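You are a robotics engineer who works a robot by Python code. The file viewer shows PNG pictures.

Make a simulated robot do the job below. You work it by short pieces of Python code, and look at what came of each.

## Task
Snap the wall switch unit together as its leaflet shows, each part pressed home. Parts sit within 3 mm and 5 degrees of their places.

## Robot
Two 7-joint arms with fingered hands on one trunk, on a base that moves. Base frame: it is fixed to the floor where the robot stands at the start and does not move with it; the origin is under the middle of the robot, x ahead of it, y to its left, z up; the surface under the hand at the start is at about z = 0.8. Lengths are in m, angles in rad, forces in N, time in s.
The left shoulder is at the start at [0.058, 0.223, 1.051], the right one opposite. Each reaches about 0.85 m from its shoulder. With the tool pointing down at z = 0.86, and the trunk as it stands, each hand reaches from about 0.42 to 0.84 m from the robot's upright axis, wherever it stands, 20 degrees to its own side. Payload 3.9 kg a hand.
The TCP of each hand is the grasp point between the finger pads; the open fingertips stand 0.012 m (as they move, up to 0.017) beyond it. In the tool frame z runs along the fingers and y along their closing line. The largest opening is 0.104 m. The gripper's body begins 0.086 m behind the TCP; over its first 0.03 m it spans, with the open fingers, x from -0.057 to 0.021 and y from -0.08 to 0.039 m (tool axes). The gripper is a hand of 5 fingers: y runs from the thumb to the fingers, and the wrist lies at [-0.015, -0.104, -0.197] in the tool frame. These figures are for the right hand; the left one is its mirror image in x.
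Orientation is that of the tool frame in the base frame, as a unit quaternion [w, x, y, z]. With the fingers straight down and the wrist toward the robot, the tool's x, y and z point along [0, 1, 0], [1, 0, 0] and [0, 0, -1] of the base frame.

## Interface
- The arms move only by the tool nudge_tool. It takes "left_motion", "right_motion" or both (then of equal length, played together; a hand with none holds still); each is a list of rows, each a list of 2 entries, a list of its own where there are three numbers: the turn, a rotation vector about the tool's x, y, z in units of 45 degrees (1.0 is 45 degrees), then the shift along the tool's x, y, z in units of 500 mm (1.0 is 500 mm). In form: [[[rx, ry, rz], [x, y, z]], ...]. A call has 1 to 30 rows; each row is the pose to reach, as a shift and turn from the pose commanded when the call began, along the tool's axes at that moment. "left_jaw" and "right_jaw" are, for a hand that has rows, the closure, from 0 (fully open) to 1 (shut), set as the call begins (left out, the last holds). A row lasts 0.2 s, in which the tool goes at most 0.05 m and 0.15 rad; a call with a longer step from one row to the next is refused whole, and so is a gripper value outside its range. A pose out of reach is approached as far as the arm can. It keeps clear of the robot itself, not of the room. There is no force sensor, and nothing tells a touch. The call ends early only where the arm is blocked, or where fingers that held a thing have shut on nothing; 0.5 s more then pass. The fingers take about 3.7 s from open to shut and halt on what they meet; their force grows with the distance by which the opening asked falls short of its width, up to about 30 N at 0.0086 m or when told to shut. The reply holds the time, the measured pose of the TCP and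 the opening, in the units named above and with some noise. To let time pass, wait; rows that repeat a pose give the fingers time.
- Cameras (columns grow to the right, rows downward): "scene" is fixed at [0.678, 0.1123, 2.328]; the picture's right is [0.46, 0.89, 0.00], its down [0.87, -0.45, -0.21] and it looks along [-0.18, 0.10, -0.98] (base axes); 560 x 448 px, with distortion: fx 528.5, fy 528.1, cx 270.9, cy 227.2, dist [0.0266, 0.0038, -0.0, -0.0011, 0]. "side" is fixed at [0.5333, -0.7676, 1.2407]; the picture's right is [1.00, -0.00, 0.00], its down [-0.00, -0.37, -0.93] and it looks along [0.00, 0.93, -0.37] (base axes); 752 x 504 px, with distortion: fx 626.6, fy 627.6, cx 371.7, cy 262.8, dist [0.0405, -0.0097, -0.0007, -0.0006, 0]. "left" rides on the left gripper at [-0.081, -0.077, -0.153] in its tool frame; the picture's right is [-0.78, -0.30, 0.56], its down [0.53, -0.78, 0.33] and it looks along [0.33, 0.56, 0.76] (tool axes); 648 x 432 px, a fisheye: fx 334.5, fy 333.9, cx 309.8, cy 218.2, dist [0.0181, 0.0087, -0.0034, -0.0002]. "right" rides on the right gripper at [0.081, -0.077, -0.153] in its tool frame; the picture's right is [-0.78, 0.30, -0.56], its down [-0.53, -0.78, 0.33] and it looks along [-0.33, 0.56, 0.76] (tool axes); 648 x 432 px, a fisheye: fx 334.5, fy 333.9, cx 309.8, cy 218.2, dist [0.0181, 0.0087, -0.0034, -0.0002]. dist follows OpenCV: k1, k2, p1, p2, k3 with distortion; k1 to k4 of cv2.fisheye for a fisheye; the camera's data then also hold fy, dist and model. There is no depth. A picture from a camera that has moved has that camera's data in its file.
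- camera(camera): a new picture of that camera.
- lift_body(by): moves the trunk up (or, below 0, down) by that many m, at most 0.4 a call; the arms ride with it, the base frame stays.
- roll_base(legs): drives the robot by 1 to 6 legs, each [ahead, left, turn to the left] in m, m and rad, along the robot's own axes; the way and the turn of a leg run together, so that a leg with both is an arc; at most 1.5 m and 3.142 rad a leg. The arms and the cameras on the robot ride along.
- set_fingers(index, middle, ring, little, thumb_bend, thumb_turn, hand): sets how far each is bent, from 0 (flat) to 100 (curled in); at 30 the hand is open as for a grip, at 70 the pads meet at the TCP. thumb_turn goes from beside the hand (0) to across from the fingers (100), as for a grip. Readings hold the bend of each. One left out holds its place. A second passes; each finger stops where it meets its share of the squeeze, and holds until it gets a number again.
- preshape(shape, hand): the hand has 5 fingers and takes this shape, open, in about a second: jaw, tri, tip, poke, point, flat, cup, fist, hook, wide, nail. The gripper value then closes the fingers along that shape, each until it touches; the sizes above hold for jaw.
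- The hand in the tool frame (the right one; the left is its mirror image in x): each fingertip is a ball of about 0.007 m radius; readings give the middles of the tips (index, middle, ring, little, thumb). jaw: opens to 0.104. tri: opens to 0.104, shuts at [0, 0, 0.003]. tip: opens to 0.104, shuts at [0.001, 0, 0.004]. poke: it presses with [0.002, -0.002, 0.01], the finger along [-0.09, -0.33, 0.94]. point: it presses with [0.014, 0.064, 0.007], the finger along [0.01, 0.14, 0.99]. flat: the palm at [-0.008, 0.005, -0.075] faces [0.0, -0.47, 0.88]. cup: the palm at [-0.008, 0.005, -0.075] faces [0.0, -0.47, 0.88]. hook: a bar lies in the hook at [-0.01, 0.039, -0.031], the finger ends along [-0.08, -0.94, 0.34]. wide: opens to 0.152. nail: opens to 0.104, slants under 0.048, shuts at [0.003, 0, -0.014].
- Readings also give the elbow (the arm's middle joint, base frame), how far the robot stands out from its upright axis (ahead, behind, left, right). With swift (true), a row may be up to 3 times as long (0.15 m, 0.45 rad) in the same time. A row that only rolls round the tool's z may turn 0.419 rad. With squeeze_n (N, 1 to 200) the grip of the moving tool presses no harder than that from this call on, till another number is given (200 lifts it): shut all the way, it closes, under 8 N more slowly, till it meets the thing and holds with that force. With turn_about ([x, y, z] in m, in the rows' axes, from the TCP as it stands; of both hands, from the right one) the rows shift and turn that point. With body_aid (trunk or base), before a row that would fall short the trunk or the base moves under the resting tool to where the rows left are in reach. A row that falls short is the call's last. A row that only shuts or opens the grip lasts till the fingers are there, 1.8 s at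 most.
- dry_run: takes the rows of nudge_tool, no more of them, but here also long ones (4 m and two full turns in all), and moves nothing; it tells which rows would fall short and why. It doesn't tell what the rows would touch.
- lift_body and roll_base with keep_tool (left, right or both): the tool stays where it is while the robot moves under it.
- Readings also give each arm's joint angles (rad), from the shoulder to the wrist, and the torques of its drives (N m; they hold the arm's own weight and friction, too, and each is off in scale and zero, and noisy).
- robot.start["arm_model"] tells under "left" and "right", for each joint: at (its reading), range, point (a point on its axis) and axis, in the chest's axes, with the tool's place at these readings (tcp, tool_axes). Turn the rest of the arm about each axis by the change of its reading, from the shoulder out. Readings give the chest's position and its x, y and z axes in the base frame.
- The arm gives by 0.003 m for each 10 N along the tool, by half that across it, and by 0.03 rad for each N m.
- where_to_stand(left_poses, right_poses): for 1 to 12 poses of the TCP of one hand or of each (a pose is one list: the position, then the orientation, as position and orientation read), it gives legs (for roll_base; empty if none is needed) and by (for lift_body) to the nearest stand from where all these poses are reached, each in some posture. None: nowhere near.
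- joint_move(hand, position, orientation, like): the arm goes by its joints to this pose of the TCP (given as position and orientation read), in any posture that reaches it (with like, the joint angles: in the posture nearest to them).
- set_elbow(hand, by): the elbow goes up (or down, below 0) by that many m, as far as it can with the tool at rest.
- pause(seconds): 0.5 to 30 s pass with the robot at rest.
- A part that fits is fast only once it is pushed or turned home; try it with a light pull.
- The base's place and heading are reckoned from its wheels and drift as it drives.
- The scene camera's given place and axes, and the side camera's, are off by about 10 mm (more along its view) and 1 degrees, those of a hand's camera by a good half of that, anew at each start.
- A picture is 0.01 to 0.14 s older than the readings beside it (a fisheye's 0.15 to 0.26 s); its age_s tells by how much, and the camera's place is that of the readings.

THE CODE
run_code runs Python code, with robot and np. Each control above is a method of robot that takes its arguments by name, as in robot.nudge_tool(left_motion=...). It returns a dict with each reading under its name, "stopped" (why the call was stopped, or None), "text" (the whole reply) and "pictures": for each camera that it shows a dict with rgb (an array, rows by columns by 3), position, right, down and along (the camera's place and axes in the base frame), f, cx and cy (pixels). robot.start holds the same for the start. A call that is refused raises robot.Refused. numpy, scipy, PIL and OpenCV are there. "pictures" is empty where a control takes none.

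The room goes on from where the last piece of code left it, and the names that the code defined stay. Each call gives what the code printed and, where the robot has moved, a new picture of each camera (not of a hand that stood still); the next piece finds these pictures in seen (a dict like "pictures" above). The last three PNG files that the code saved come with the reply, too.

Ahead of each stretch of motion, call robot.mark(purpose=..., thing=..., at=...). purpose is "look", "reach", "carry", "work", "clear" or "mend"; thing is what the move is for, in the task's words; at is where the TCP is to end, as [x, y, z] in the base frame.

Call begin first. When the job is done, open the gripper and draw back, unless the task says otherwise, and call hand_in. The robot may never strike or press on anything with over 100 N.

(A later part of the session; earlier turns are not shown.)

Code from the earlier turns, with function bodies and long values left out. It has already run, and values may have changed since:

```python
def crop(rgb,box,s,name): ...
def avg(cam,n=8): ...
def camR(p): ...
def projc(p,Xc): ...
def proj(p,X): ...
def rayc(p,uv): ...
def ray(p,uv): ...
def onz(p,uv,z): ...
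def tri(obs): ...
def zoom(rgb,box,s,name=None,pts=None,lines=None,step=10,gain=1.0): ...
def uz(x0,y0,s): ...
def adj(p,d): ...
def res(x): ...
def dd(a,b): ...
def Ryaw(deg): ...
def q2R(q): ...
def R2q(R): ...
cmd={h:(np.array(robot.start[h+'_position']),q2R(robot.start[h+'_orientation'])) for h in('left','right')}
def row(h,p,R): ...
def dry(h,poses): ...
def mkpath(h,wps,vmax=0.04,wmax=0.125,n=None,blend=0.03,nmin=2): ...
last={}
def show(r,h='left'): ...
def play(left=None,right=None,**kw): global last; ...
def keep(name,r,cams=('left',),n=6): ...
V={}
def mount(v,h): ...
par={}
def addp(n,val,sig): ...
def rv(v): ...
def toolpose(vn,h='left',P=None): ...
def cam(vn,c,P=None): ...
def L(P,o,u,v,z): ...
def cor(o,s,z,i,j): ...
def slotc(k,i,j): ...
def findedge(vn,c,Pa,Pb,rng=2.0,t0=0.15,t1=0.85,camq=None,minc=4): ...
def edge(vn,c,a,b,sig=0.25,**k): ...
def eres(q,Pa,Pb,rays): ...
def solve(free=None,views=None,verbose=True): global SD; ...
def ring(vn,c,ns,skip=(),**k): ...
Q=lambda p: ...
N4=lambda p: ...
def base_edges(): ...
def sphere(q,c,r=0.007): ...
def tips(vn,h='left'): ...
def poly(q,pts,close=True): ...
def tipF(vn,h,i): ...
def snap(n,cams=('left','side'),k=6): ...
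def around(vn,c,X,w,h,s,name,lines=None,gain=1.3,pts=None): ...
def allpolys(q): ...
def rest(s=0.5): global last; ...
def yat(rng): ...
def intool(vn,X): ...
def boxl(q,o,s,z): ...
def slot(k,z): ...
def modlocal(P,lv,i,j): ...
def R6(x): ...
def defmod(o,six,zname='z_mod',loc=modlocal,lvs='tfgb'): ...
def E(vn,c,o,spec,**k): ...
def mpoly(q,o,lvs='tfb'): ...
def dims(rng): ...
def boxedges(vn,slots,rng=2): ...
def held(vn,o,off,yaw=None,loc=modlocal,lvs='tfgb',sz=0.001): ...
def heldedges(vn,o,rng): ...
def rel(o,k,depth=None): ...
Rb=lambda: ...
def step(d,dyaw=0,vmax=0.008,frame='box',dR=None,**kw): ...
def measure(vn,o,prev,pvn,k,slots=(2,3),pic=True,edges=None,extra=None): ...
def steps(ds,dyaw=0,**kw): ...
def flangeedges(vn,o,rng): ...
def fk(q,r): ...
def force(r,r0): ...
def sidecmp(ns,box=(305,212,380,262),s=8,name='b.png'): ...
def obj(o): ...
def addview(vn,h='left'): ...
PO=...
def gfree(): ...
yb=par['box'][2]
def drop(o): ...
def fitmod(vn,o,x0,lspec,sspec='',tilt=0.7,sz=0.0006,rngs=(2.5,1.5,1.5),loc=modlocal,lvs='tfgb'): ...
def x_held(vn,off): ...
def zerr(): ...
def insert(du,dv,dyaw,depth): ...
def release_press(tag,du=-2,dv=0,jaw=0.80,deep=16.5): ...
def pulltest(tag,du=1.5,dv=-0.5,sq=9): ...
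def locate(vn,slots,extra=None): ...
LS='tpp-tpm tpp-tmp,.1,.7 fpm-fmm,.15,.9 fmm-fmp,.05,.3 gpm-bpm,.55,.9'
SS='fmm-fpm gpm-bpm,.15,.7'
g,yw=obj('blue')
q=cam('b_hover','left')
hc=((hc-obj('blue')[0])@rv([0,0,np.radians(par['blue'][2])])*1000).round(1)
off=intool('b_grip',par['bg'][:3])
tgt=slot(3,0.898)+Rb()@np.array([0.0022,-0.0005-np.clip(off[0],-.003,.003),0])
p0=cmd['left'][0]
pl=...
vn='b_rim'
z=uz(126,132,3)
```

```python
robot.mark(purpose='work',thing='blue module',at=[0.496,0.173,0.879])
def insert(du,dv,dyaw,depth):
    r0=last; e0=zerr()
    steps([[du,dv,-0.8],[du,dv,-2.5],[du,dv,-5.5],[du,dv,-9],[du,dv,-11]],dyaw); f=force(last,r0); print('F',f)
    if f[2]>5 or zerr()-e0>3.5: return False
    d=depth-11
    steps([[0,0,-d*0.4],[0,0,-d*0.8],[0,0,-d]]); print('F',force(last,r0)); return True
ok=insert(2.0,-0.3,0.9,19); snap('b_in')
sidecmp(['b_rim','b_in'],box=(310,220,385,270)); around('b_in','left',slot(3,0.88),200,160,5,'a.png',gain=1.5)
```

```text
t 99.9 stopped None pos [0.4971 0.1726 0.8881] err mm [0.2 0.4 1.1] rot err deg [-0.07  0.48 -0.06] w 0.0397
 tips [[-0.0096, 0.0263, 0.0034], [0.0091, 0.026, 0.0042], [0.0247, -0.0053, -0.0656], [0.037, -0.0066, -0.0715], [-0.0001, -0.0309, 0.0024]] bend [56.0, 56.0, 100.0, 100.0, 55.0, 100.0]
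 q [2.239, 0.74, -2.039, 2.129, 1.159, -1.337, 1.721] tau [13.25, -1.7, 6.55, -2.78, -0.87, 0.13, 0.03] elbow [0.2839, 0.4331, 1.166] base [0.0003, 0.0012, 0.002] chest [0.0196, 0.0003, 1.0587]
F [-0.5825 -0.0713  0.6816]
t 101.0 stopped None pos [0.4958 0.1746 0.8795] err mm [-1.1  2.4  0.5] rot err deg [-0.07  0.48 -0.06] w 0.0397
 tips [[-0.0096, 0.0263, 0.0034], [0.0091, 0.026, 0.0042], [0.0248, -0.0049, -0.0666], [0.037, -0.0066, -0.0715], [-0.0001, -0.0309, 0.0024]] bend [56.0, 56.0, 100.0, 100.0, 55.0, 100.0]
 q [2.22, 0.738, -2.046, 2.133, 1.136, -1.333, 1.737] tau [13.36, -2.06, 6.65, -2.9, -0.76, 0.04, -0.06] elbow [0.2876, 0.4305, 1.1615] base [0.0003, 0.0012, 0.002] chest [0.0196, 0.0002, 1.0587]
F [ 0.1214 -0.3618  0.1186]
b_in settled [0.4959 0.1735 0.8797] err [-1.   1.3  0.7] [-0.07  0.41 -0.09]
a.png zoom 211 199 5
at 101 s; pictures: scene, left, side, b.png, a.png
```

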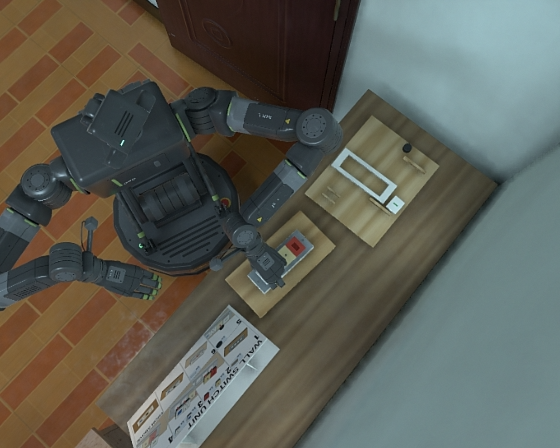

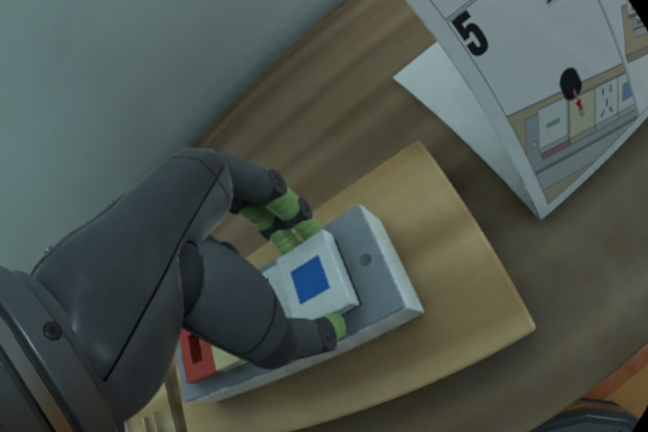

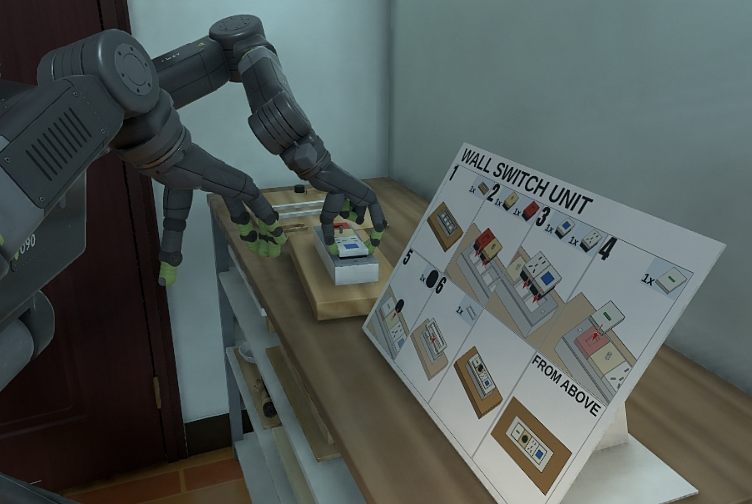

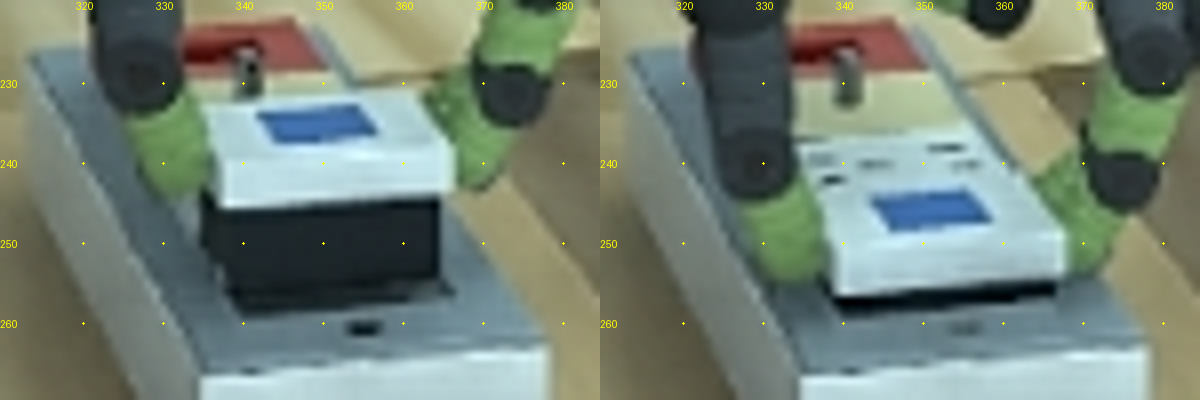

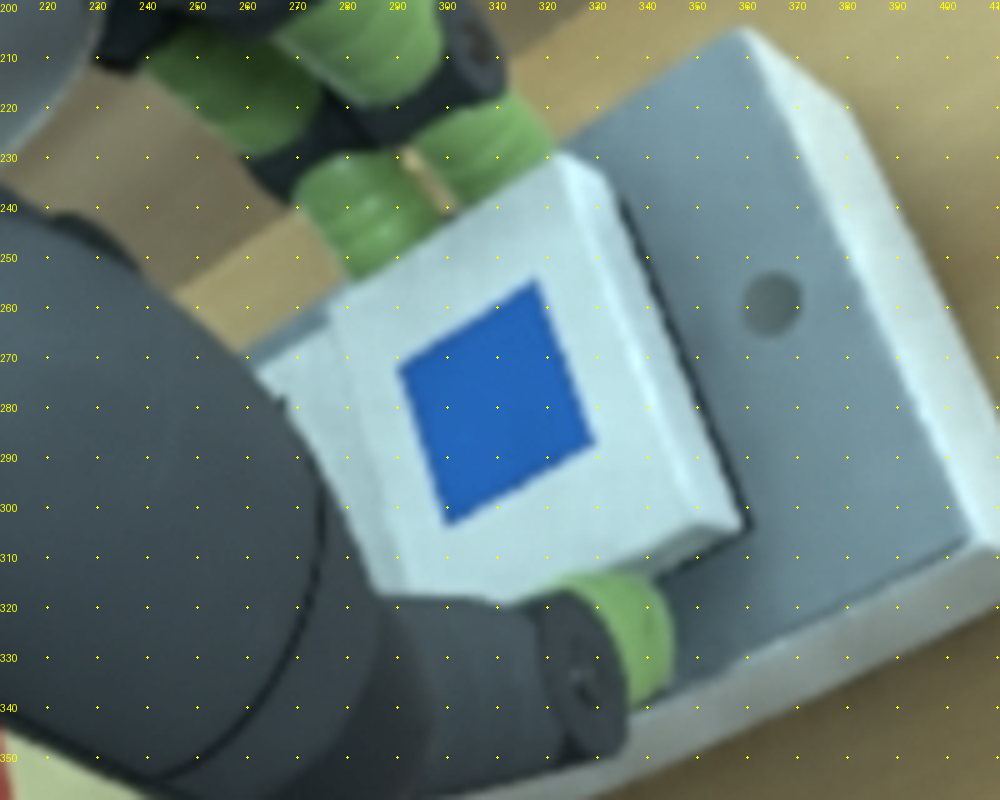

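```python
release_press('b',du=-2.5,dv=0,deep=17.5)
sidecmp(['b_rel','b_press'],box=(322,226,377,266),s=11)
```

```text
t 103.2 stopped None pos [0.4931 0.1739 0.8946] err mm [-1.3  2.3  0.6] rot err deg [-0.07  0.48 -0.06] w 0.0538
 tips [[-0.0095, 0.0336, 0.0043], [0.0079, 0.0343, 0.0046], [0.0248, -0.0074, -0.0553], [0.0369, -0.008, -0.0626], [-0.0008, -0.0349, 0.0034]] bend [49.0, 49.0, 95.0, 96.0, 49.0, 100.0]
 q [2.248, 0.745, -2.023, 2.138, 1.175, -1.354, 1.716] tau [13.6, -1.64, 6.84, -2.6, -0.7, 0.0, -0.05] elbow [0.2811, 0.4325, 1.1651] base [0.0003, 0.0012, 0.002] chest [0.0195, 0.0003, 1.0587]
t 104.6 stopped None pos [0.4931 0.1738 0.8945] err mm [-1.3  2.2  0.5] rot err deg [-0.07  0.48 -0.06] w 0.0196
 tips [[-0.0077, 0.0166, 0.0041], [0.0091, 0.0158, 0.003], [0.0252, -0.0068, -0.0561], [0.0364, -0.008, -0.0621], [0.0002, -0.0165, 0.0035]] bend [63.0, 63.0, 95.0, 97.0, 62.0, 100.0]
 q [2.248, 0.745, -2.023, 2.138, 1.175, -1.353, 1.716] tau [13.34, -2.18, 6.66, -2.73, -0.77, 0.07, -0.01] elbow [0.2811, 0.4325, 1.1651] base [0.0003, 0.0012, 0.002] chest [0.0196, 0.0002, 1.0587]
b_rel settled [0.4936 0.1729 0.8946] err [-0.8  1.4  0.6] [-0.09  0.41 -0.06]
t 106.0 stopped None pos [0.4932 0.1731 0.8887] err mm [-1.   0.6 12.2] rot err deg [-0.73 -0.02 -0.22] w 0.0233
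 tips [[-0.0081, 0.0171, 0.0048], [0.0085, 0.0172, 0.0043], [0.0249, -0.007, -0.055], [0.0364, -0.008, -0.0621], [0.0012, -0.02, 0.0023]] bend [62.0, 63.0, 95.0, 96.0, 61.0, 100.0]
 q [2.241, 0.74, -2.044, 2.14, 1.147, -1.337, 1.74] tau [4.58, -2.26, 0.3, -0.72, 0.78, 0.5, -0.14] elbow [0.2859, 0.4312, 1.1661] base [0.0003, 0.0012, 0.002] chest [0.0177, -0.0009, 1.0576]
t 106.5 stopped None pos [0.493  0.1715 0.8877] err mm [-1.2 -1.  11.2] rot err deg [-0.5   0.09 -0.22] w 0.0247
 tips [[-0.0094, 0.0182, 0.003], [0.0083, 0.0142, 0.0028], [0.0247, -0.007, -0.0578], [0.0367, -0.0079, -0.0652], [0.0018, -0.0203, 0.0022]] bend [63.0, 65.0, 97.0, 98.0, 60.0, 100.0]
 q [2.241, 0.74, -2.044, 2.14, 1.15, -1.335, 1.74] tau [4.87, -2.56, 0.69, -1.65, 0.53, 0.34, -0.2] elbow [0.2839, 0.4324, 1.1639] base [0.0003, 0.0012, 0.002] chest [0.0177, -0.001, 1.0576]
F [-3.8079  0.2515 20.0732]
b_press settled [0.4932 0.1713 0.8879] err [-1.  -1.2 11.4] [-0.46  0.03 -0.16]
at 107 s; pictures: scene, left, side, b.png
```

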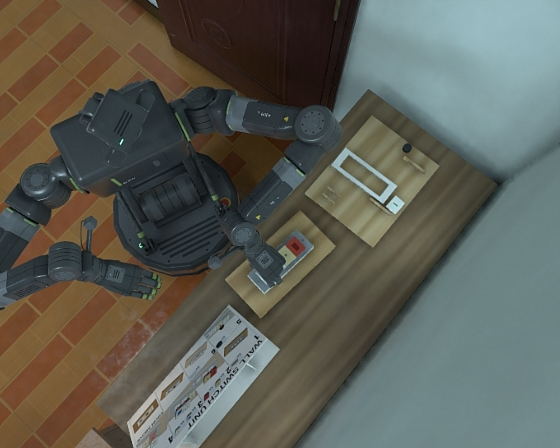

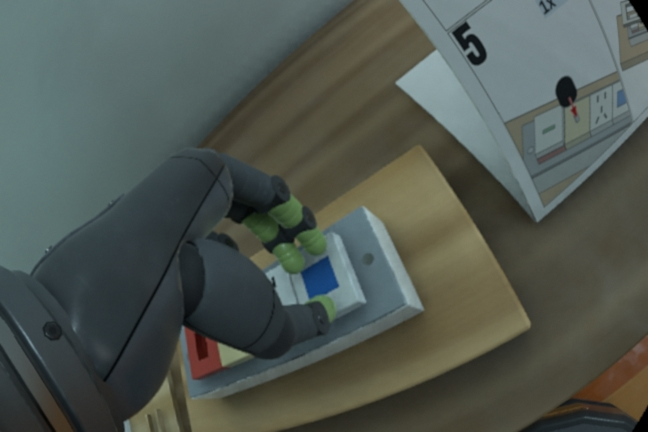

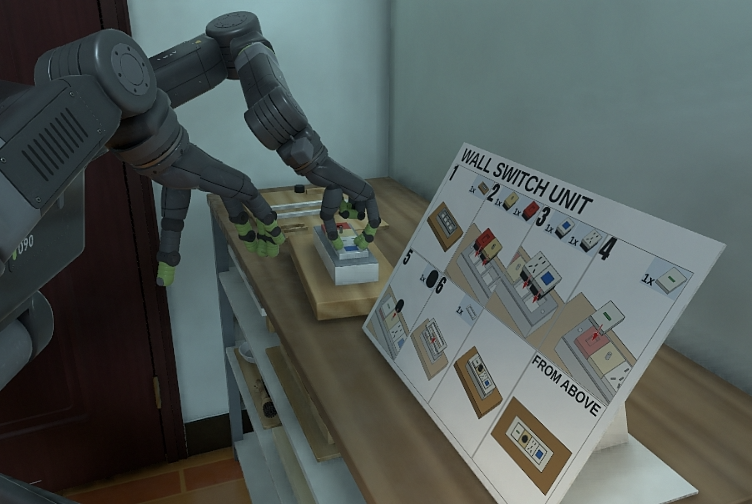

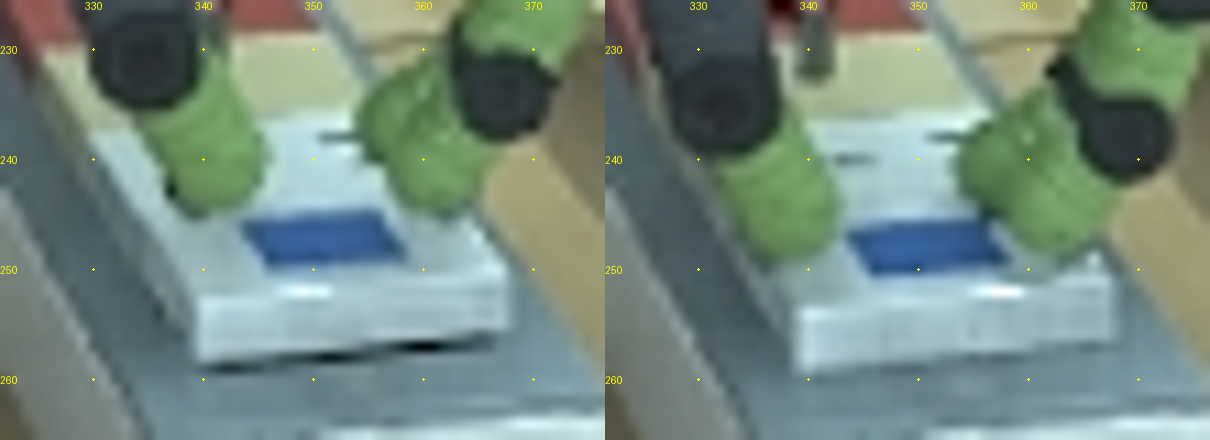

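```python
pulltest('b',du=1.5,dv=-0.8)
sidecmp(['b_regrip','b_pull'],box=(322,226,377,266),s=10)
rk=np.array([*par['rocker'][:2],par['z_rocker'][0]])
around('b_hover','side',rk,70,45,16,'a.png',gain=1.4)
around('b_grip','left',rk,130,110,8,'c.png',gain=1.5)
```

```text
t 108.5 stopped None pos [0.4956 0.1727 0.8778] err mm [-0.2  0.6  0.8] rot err deg [-0.25  0.05 -0.06] w 0.057
 tips [[-0.0084, 0.0352, 0.0034], [0.0094, 0.0362, 0.0042], [0.0247, -0.0073, -0.0554], [0.0375, -0.0081, -0.0613], [0.0, -0.0372, 0.0034]] bend [48.0, 48.0, 95.0, 96.0, 48.0, 100.0]
 q [2.217, 0.742, -2.044, 2.138, 1.127, -1.333, 1.744] tau [13.09, -2.44, 6.43, -2.83, -0.79, 0.1, -0.02] elbow [0.2877, 0.429, 1.1636] base [0.0003, 0.0012, 0.002] chest [0.0202, -0.0004, 1.0571]
t 110.3 stopped None pos [0.4959 0.1726 0.8776] err mm [0.1 0.5 0.6] rot err deg [-0.25  0.05 -0.12] w 0.0488
 tips [[-0.0074, 0.0307, 0.004], [0.0088, 0.0331, 0.0039], [0.0242, -0.0076, -0.0629], [0.0361, -0.0075, -0.0684], [-0.0006, -0.0343, 0.0021]] bend [52.0, 50.0, 100.0, 100.0, 53.0, 100.0]
 q [2.217, 0.74, -2.044, 2.14, 1.126, -1.335, 1.747] tau [12.9, -2.91, 7.03, -1.52, -0.51, 0.28, -0.01] elbow [0.2877, 0.429, 1.1636] base [0.0003, 0.0012, 0.002] chest [0.0204, -0.0002, 1.0571]
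b_regrip settled [0.496  0.1729 0.8775] err [0.2 0.7 0.5] [-0.25  0.11 -0.19]
t 111.4 stopped None pos [0.4956 0.1737 0.8813] err mm [-0.2  1.6  0.3] rot err deg [-0.18  0.14 -0.12] w 0.0417
 tips [[-0.0088, 0.0275, 0.0035], [0.0077, 0.0281, 0.004], [0.0252, -0.004, -0.066], [0.0369, -0.0052, -0.071], [0.0008, -0.0303, 0.003]] bend [55.0, 54.0, 100.0, 100.0, 54.0, 100.0]
 q [2.222, 0.74, -2.039, 2.142, 1.134, -1.34, 1.744] tau [16.27, -1.8, 8.95, -2.65, -1.12, 0.18, 0.05] elbow [0.2882, 0.4319, 1.163] base [0.0003, 0.0012, 0.002] chest [0.0205, -0.0004, 1.057]
F [-0.1582 -0.7031 -6.7449]
b_pull settled [0.4949 0.1729 0.8804] err [-1.   0.8 -0.6] [-0.18  0.21 -0.18]
a.png zoom 318 178 16
c.png zoom 254 6 8
at 111 s; pictures: scene, left, side, b.png, a.png, c.png
```

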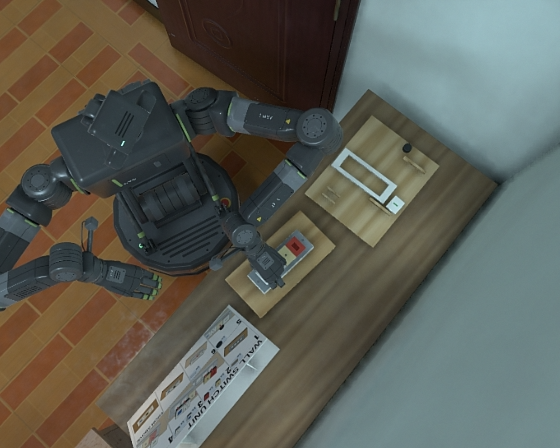

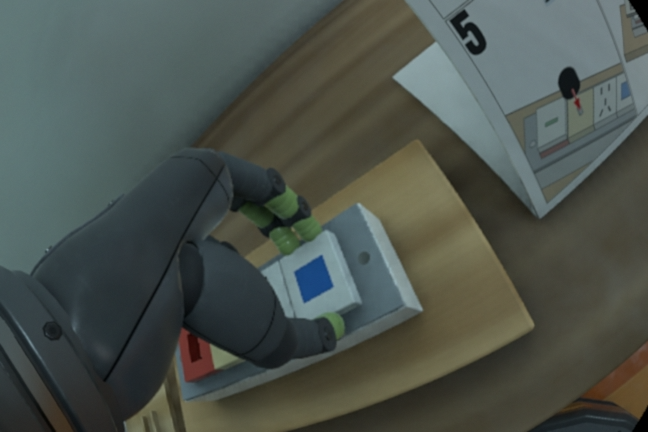

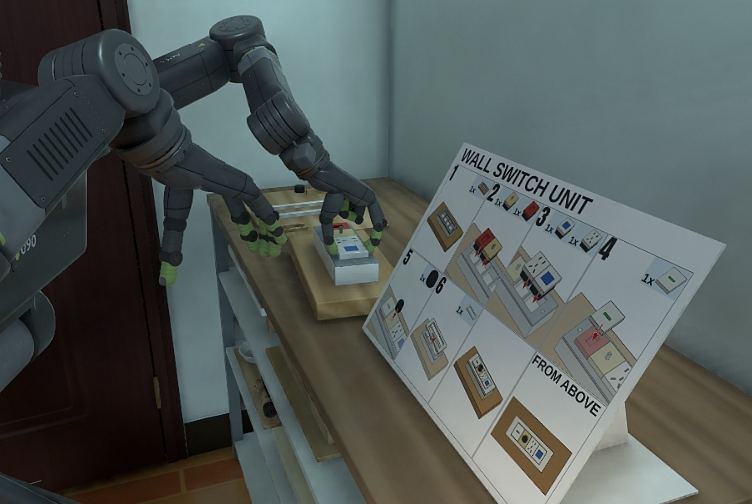

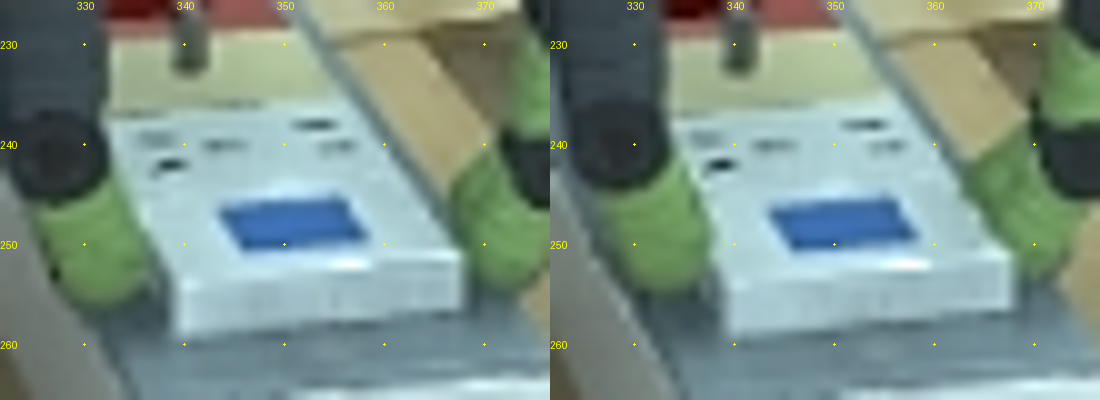

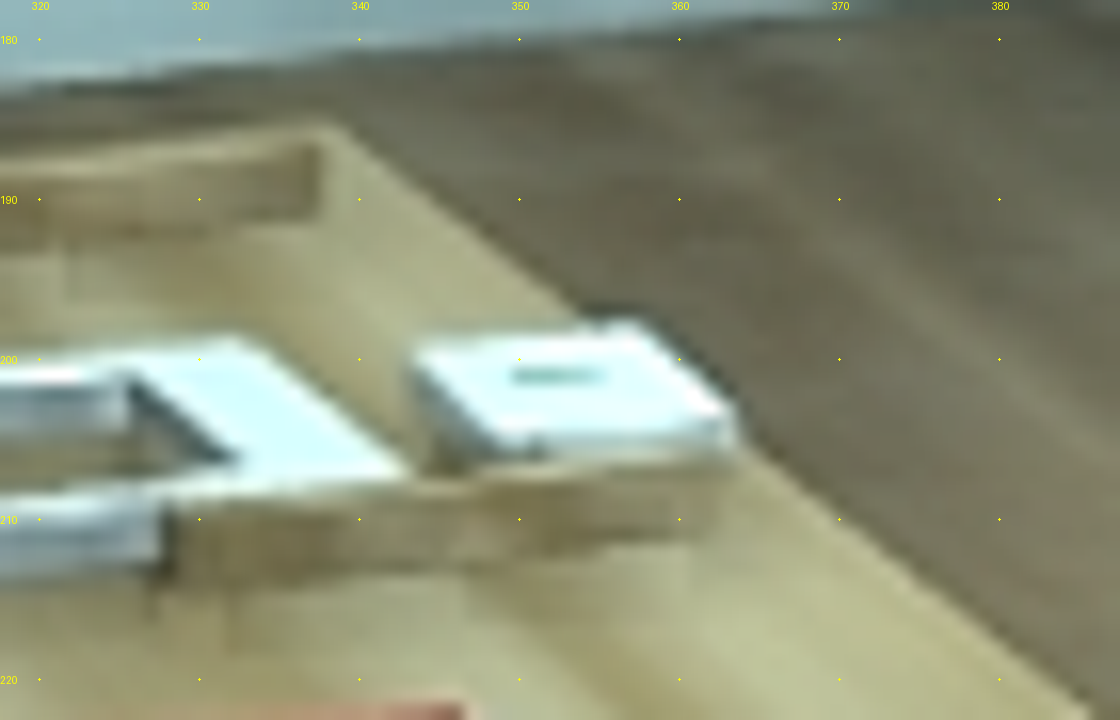

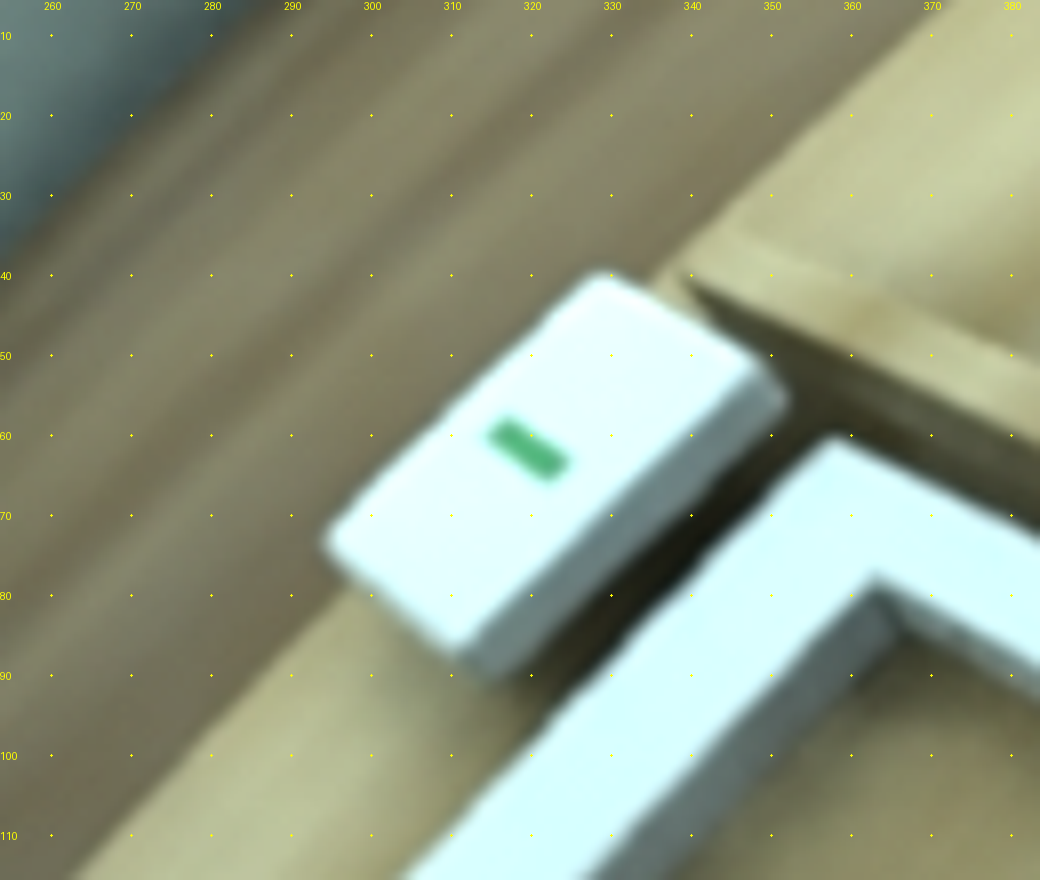

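```python
yw=par['rocker'][2]
robot.mark(purpose='reach',thing='rocker',at=(rk+[0,0,0.011]).round(4).tolist())
p0,R0=cmd['left']
steps([[0,0,-1.5],[0,0,-1],[0,0,8],[0,0,24]],left_jaw=0.46,squeeze_n=200)
p0,R0=cmd['left']
pl=mkpath('left',[(p0+[0,0.01,0.02],yb+2),(rk+[0,-0.03,0.06],yw-4),(rk+[0.001,-0.002,0.028],yw)],vmax=0.038,blend=0.018)
print(len(pl)); print(np.array([p for p,R in pl])[:9])
play(pl,left_jaw=0.86); rest(); snap('k_hover')
around('k_hover','left',rk,360,300,3,'a.png',lambda q:[allpolys(q)[i] for i in(2,5,6,7)])
```

```text
t 112.8 stopped None pos [0.4949 0.1718 0.9046] err mm [-0.9 -0.3 -0.4] rot err deg [-0.18  0.14 -0.06] w 0.0555
 tips [[-0.0089, 0.0353, 0.0036], [0.0086, 0.0347, 0.0034], [0.0254, -0.0062, -0.0576], [0.0371, -0.0075, -0.0649], [-0.0001, -0.0362, 0.0025]] bend [48.0, 49.0, 97.0, 98.0, 49.0, 100.0]
 q [2.279, 0.744, -2.021, 2.129, 1.208, -1.353, 1.7] tau [13.75, -1.7, 6.89, -3.19, -0.69, -0.01, -0.06] elbow [0.2797, 0.4298, 1.1749] base [0.0003, 0.0012, 0.002] chest [0.019, -0.0005, 1.0567]
16
[[0.4958 0.1782 0.9153]
 [0.4954 0.1955 0.9235]
 [0.4944 0.2278 0.92  ]
 [0.4933 0.2601 0.9165]
 [0.4923 0.2925 0.913 ]
 [0.4913 0.3248 0.9095]
 [0.4902 0.3572 0.906 ]
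 [0.4892 0.3895 0.9025]
 [0.4882 0.4219 0.899 ]]
t 116.5 stopped None pos [0.4827 0.6098 0.8518] err mm [-1.4  2.   2. ] rot err deg [ 0.11  0.02 -0.07] w 0.0142
 tips [[-0.0096, 0.0134, 0.0048], [0.0096, 0.0156, 0.0039], [0.0253, -0.0068, -0.0551], [0.0351, -0.0083, -0.061], [0.0001, -0.0158, 0.0033]] bend [65.0, 64.0, 95.0, 96.0, 64.0, 100.0]
 q [2.149, 1.133, -2.19, 1.297, 1.222, -1.669, 2.026] tau [12.19, -4.95, 6.12, -2.43, -0.8, -0.09, -0.07] elbow [0.2031, 0.5125, 1.1014] base [0.0003, 0.0012, 0.002] chest [0.0196, 0.001, 1.0568]
t 117.0 stopped None pos [0.4826 0.61   0.8515] err mm [-1.5  2.2  1.7] rot err deg [ 0.    0.   -0.07] w 0.0142
 tips [[-0.0096, 0.0134, 0.0048], [0.0096, 0.0156, 0.0039], [0.0253, -0.0068, -0.0551], [0.0351, -0.0083, -0.061], [0.0001, -0.0158, 0.0033]] bend [65.0, 64.0, 95.0, 96.0, 64.0, 100.0]
 q [2.149, 1.133, -2.192, 1.297, 1.22, -1.667, 2.026] tau [12.58, -4.94, 6.22, -2.22, -0.72, -0.16, -0.03] elbow [0.2012, 0.5132, 1.0992] base [0.0003, 0.0012, 0.002] chest [0.0196, 0.001, 1.0568]
k_hover settled [0.4829 0.6103 0.8514] err [-1.2  2.5  1.6] [ 0.08 -0.06 -0.05]
a.png zoom 155 132 3
at 117 s; pictures: scene, left, side, a.png
```

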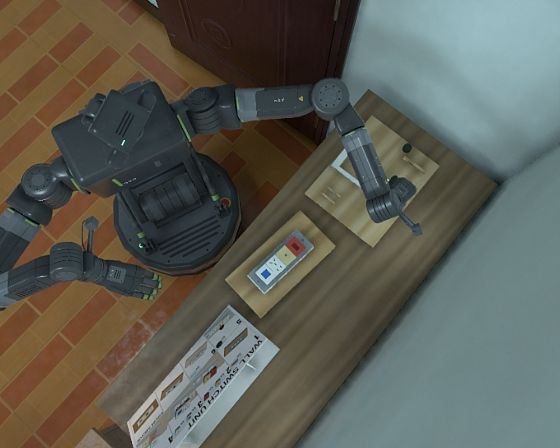

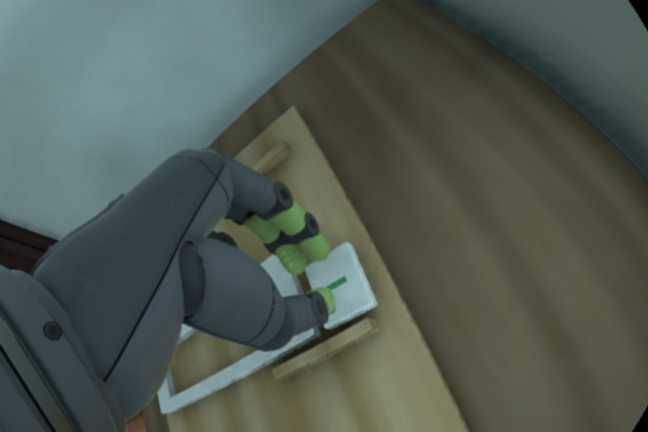

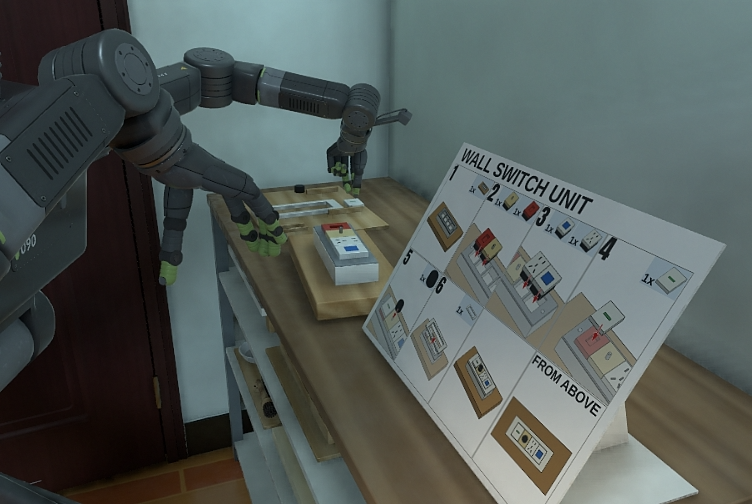

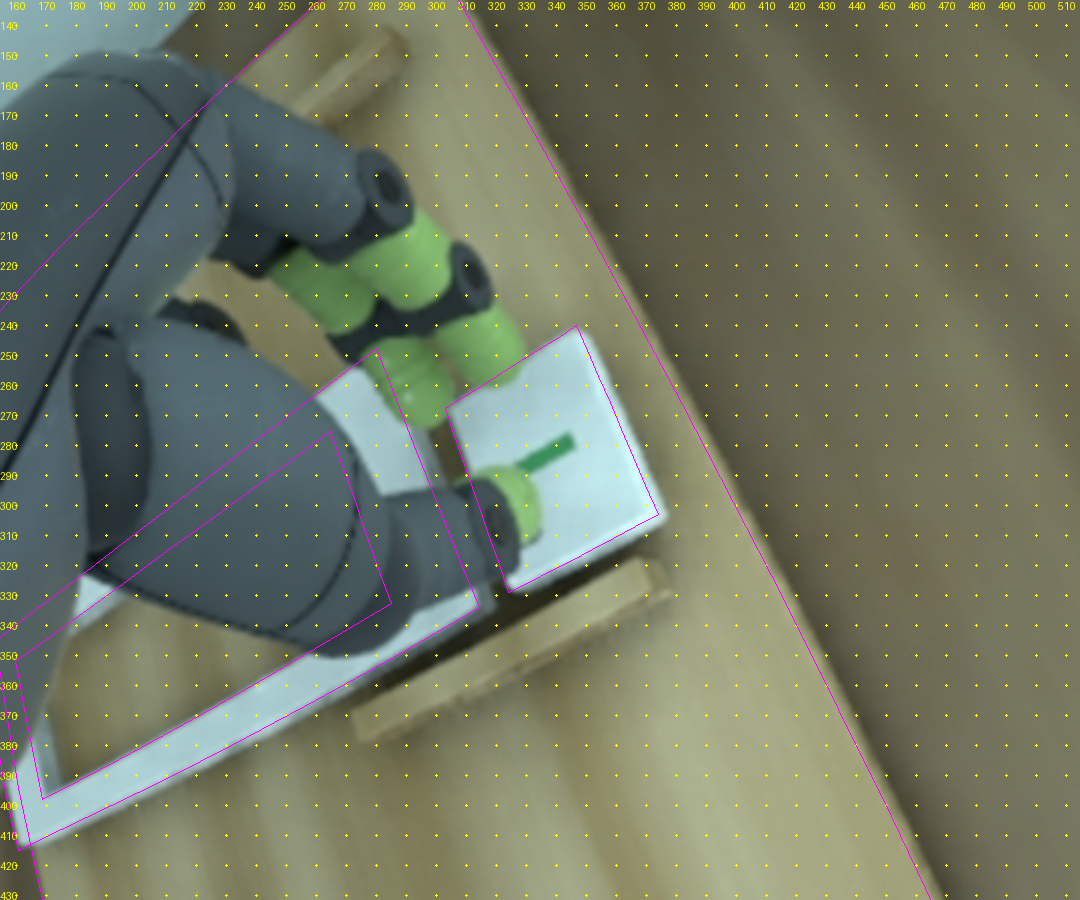

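```python
r0=last
p0,R0=cmd['left']; pt=np.array([p0[0],p0[1]+0.0005,0.830])
play([(pt+[0,0,d],R0) for d in(0.015,0.008,0.003,0.001,0)]); f=force(last,r0); print('F',f,zerr())
if f[2]<1.5 and zerr()<3:
    pt=pt-[0,0,0.0015]; play([(pt+[0,0,0.0005],R0),(pt,R0)]); print('F',force(last,r0),zerr())
ud=np.array([np.cos(np.radians(111)),np.sin(np.radians(111)),0])
robot.mark(purpose='work',thing='rocker',at=(pt+ud*0.02+[0,0,0.003]).round(4).tolist())
play([(pt+ud*d,R0) for d in(0.002,0.006,0.011,0.016,0.019,0.02)]); print('F',force(last,r0),zerr()); rest(); snap('k_drag')
around('k_drag','left',rk,240,200,5,'a.png',lambda q:[allpolys(q)[i] for i in(2,5,6,7)])
around('k_drag','side',rk,70,45,12,'b.png',gain=1.4)
```

```text
t 118.4 stopped None pos [0.4827 0.6089 0.8346] err mm [-1.4  0.6  4.6] rot err deg [ 0.04 -0.23 -0.07] w 0.0151
 tips [[-0.0096, 0.0134, 0.0048], [0.0096, 0.0156, 0.0039], [0.0253, -0.0068, -0.0551], [0.0351, -0.0083, -0.061], [0.0001, -0.0158, 0.0033]] bend [65.0, 64.0, 95.0, 96.0, 64.0, 100.0]
 q [2.063, 1.14, -2.126, 1.295, 1.192, -1.651, 2.044] tau [9.55, -3.25, 5.26, -1.84, -0.37, 0.21, 0.0] elbow [0.2072, 0.5163, 1.0919] base [0.0003, 0.0012, 0.002] chest [0.0198, 0.0003, 1.0579]
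F [-0.7815 -1.2524  6.4785] 4.6000000000000485
t 120.1 stopped None pos [0.4766 0.6273 0.8339] err mm [-0.3  0.4  3.9] rot err deg [ 0.15 -0.21 -0.07] w 0.0122
 tips [[-0.0078, 0.0144, 0.0048], [0.0096, 0.0156, 0.0039], [0.0253, -0.0068, -0.0551], [0.0351, -0.0083, -0.061], [-0.0005, -0.0151, 0.0034]] bend [64.0, 64.0, 95.0, 96.0, 66.0, 100.0]
 q [2.063, 1.169, -2.119, 1.271, 1.175, -1.632, 1.998] tau [9.42, -2.88, 4.45, -2.09, -0.31, -0.16, -0.11] elbow [0.1979, 0.5176, 1.0876] base [0.0003, 0.0012, 0.002] chest [0.0196, 0.0001, 1.0579]
F [ 0.9079 -1.4164  6.7312] 3.9000000000000146
t 120.6 stopped None pos [0.4765 0.6274 0.834 ] err mm [-0.4  0.5  4. ] rot err deg [ 0.17 -0.32 -0.07] w 0.0114
 tips [[-0.0091, 0.015, 0.0041], [0.0096, 0.0156, 0.0039], [0.0253, -0.0068, -0.0551], [0.0351, -0.0083, -0.061], [-0.0005, -0.0151, 0.0034]] bend [63.0, 64.0, 95.0, 96.0, 66.0, 100.0]
 q [2.063, 1.169, -2.119, 1.271, 1.175, -1.632, 1.998] tau [9.35, -2.95, 4.4, -2.15, -0.26, -0.07, -0.1] elbow [0.1979, 0.5176, 1.0876] base [0.0003, 0.0012, 0.002] chest [0.0196, 0.0001, 1.0579]
k_drag settled [0.4769 0.6268 0.8344] err [-0.1 -0.1  4.4] [ 0.22 -0.35 -0.07]
a.png zoom 211 206 5
b.png zoom 318 178 12
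at 121 s; pictures: scene, left, side, a.png, b.png
```

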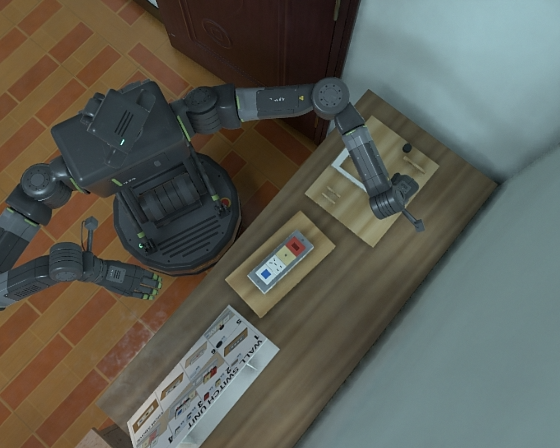

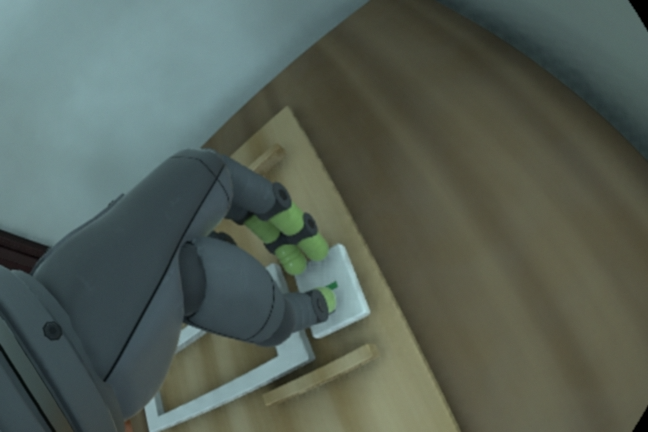

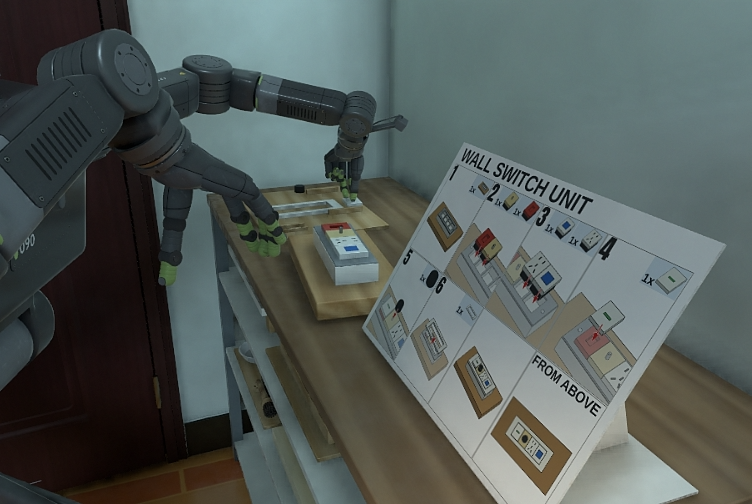

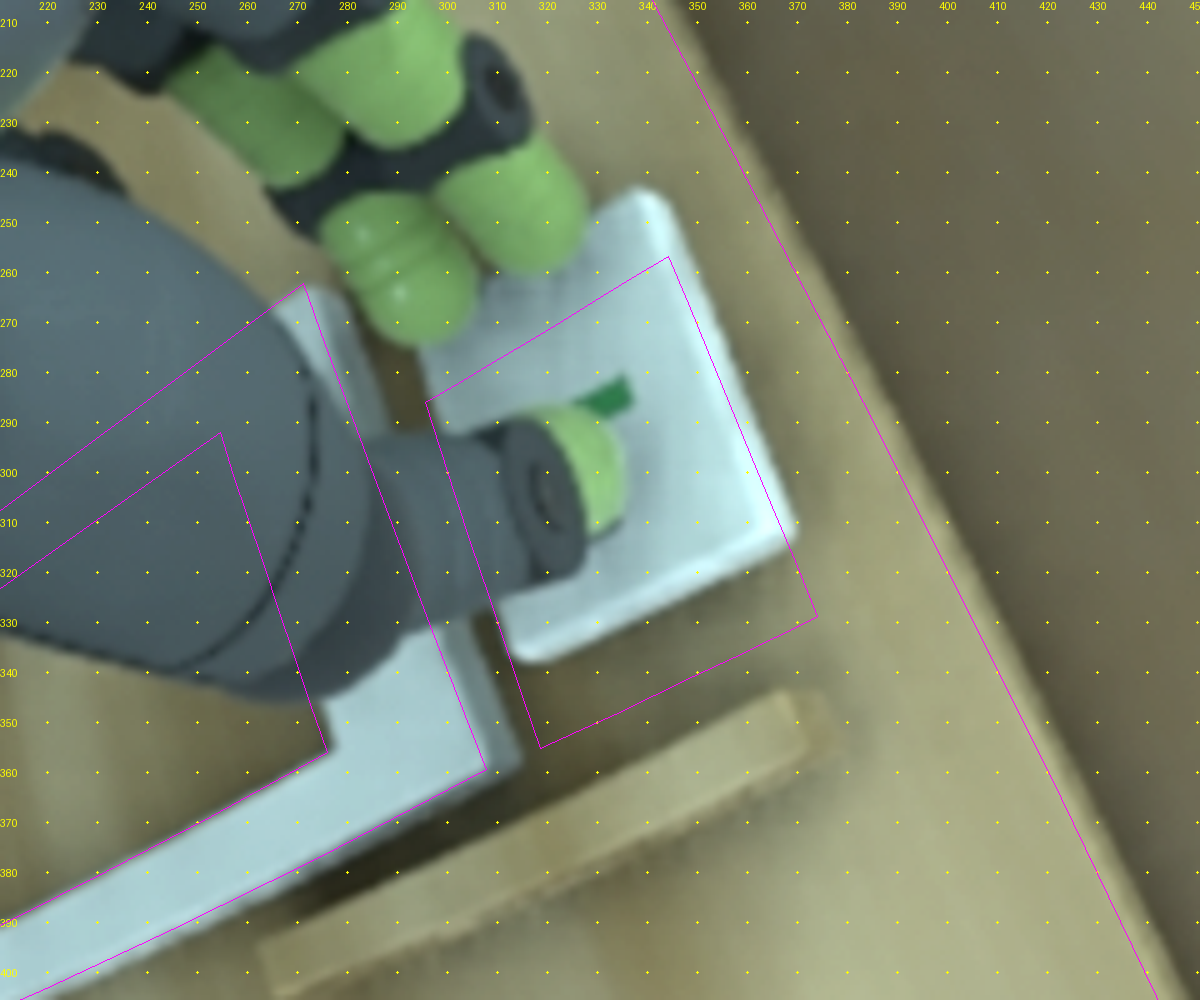

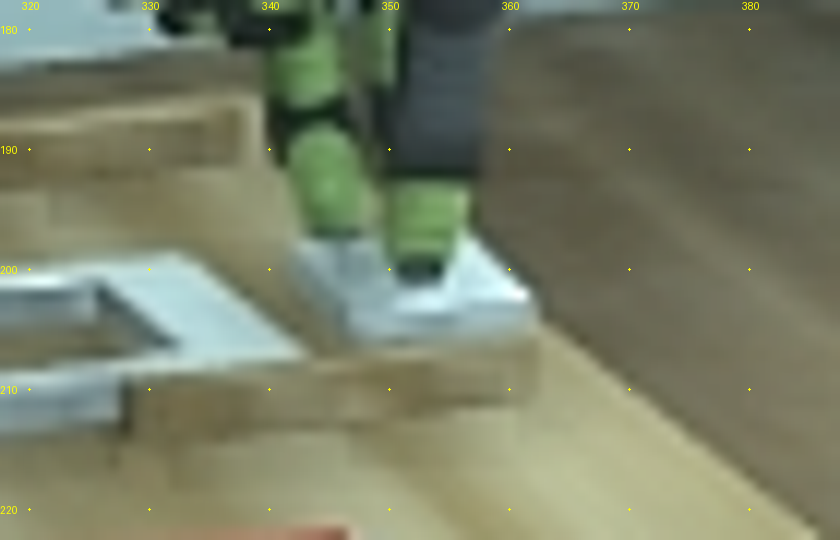

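```python
addp('t_rk',0.0065,.001)
def rklocal(P,lv,i,j):
    s=P['s_rocker'] if lv in 'tf' else (np.array([0.0215,0.011]) if lv=='b' else P['s_green']); z={'t':0,'f':-P['t_rk'][0],'g':0.0002,'b':-0.0123}[lv]
    return np.array([i*s[0]/2,j*s[1]/2,z])
z=uz(200,100,3)
hc=onz(cam('r_hover','left'),[z(984,463),z(1003,468),z(978,547),z(960,542)],par['z_rocker'][0])
print('green',((hc-rk)@rv([0,0,np.radians(par['rocker'][2])])*1000).round(1)); addp('s_green',[0.004,0.0172],.001)
def trayloc(vn,spec):
    for rng in(3,1.5):
        for a,b,t0,t1 in spec: edge(vn,'left',a,b,t0=t0,t1=t1,rng=rng)
        solve(free=['v_'+vn+'left'],views=[vn],verbose=False)
    print('tool',toolpose(vn)[0],'cmd',cmd['left'][0])
TS=[('trFL','trFR',0.03,0.8),('trFL','trNL',0.03,0.35),('fiFR','fiNR',0.03,0.9)]
trayloc('k_drag',TS)
fitmod('k_drag','kd',[*(rk+ud*0.012),110,0,0],'tpp-tpm,.78,.92 tpp-tmp,.2,.35 tpp-tmp,.86,.95 fpm-fmm fmm-fmp gpm-gmm gpm-gpp,.1,.3',tilt=2,loc=rklocal,rngs=(3,2,1.5))
print(par['kd'],((par['kd'][:3]-rk)@rv([0,0,np.radians(par['rocker'][2])])*1000).round(1))
z=uz(211,206,5); q=cam('k_drag','left')
print('rib inner',((onz(q,[z(785,686),z(258,942)],0.8215)-rk)@rv([0,0,np.radians(par['rocker'][2])])*1000).round(1))
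around('k_drag','left',rk+ud*0.01,140,140,7,'a.png',lambda q:mpoly(q,'kd','tfg'),gain=1.1)
```

```text
green [[ 1.9 -8.6  0. ]
 [-2.1 -8.7  0. ]
 [-2.   7.5  0. ]
 [ 1.8  7.7  0. ]]
cost 22.0
cost 23.1
tool [0.4758 0.6263 0.8352] cmd [0.4769 0.6269 0.83  ]
cost 37.0
cost 55.8
cost 55.8
kd in tool [ 0.5 -7.2 13.9]
[  0.4778   0.6194   0.8212 108.7366  -3.8842   1.8119] [10.8  1.8 -0.6]
rib inner [[-27.8 -10.5  -0.3]
 [-31.6  68.3  -0.3]]
a.png zoom 257 220 7
at 121 s; pictures: a.png
```

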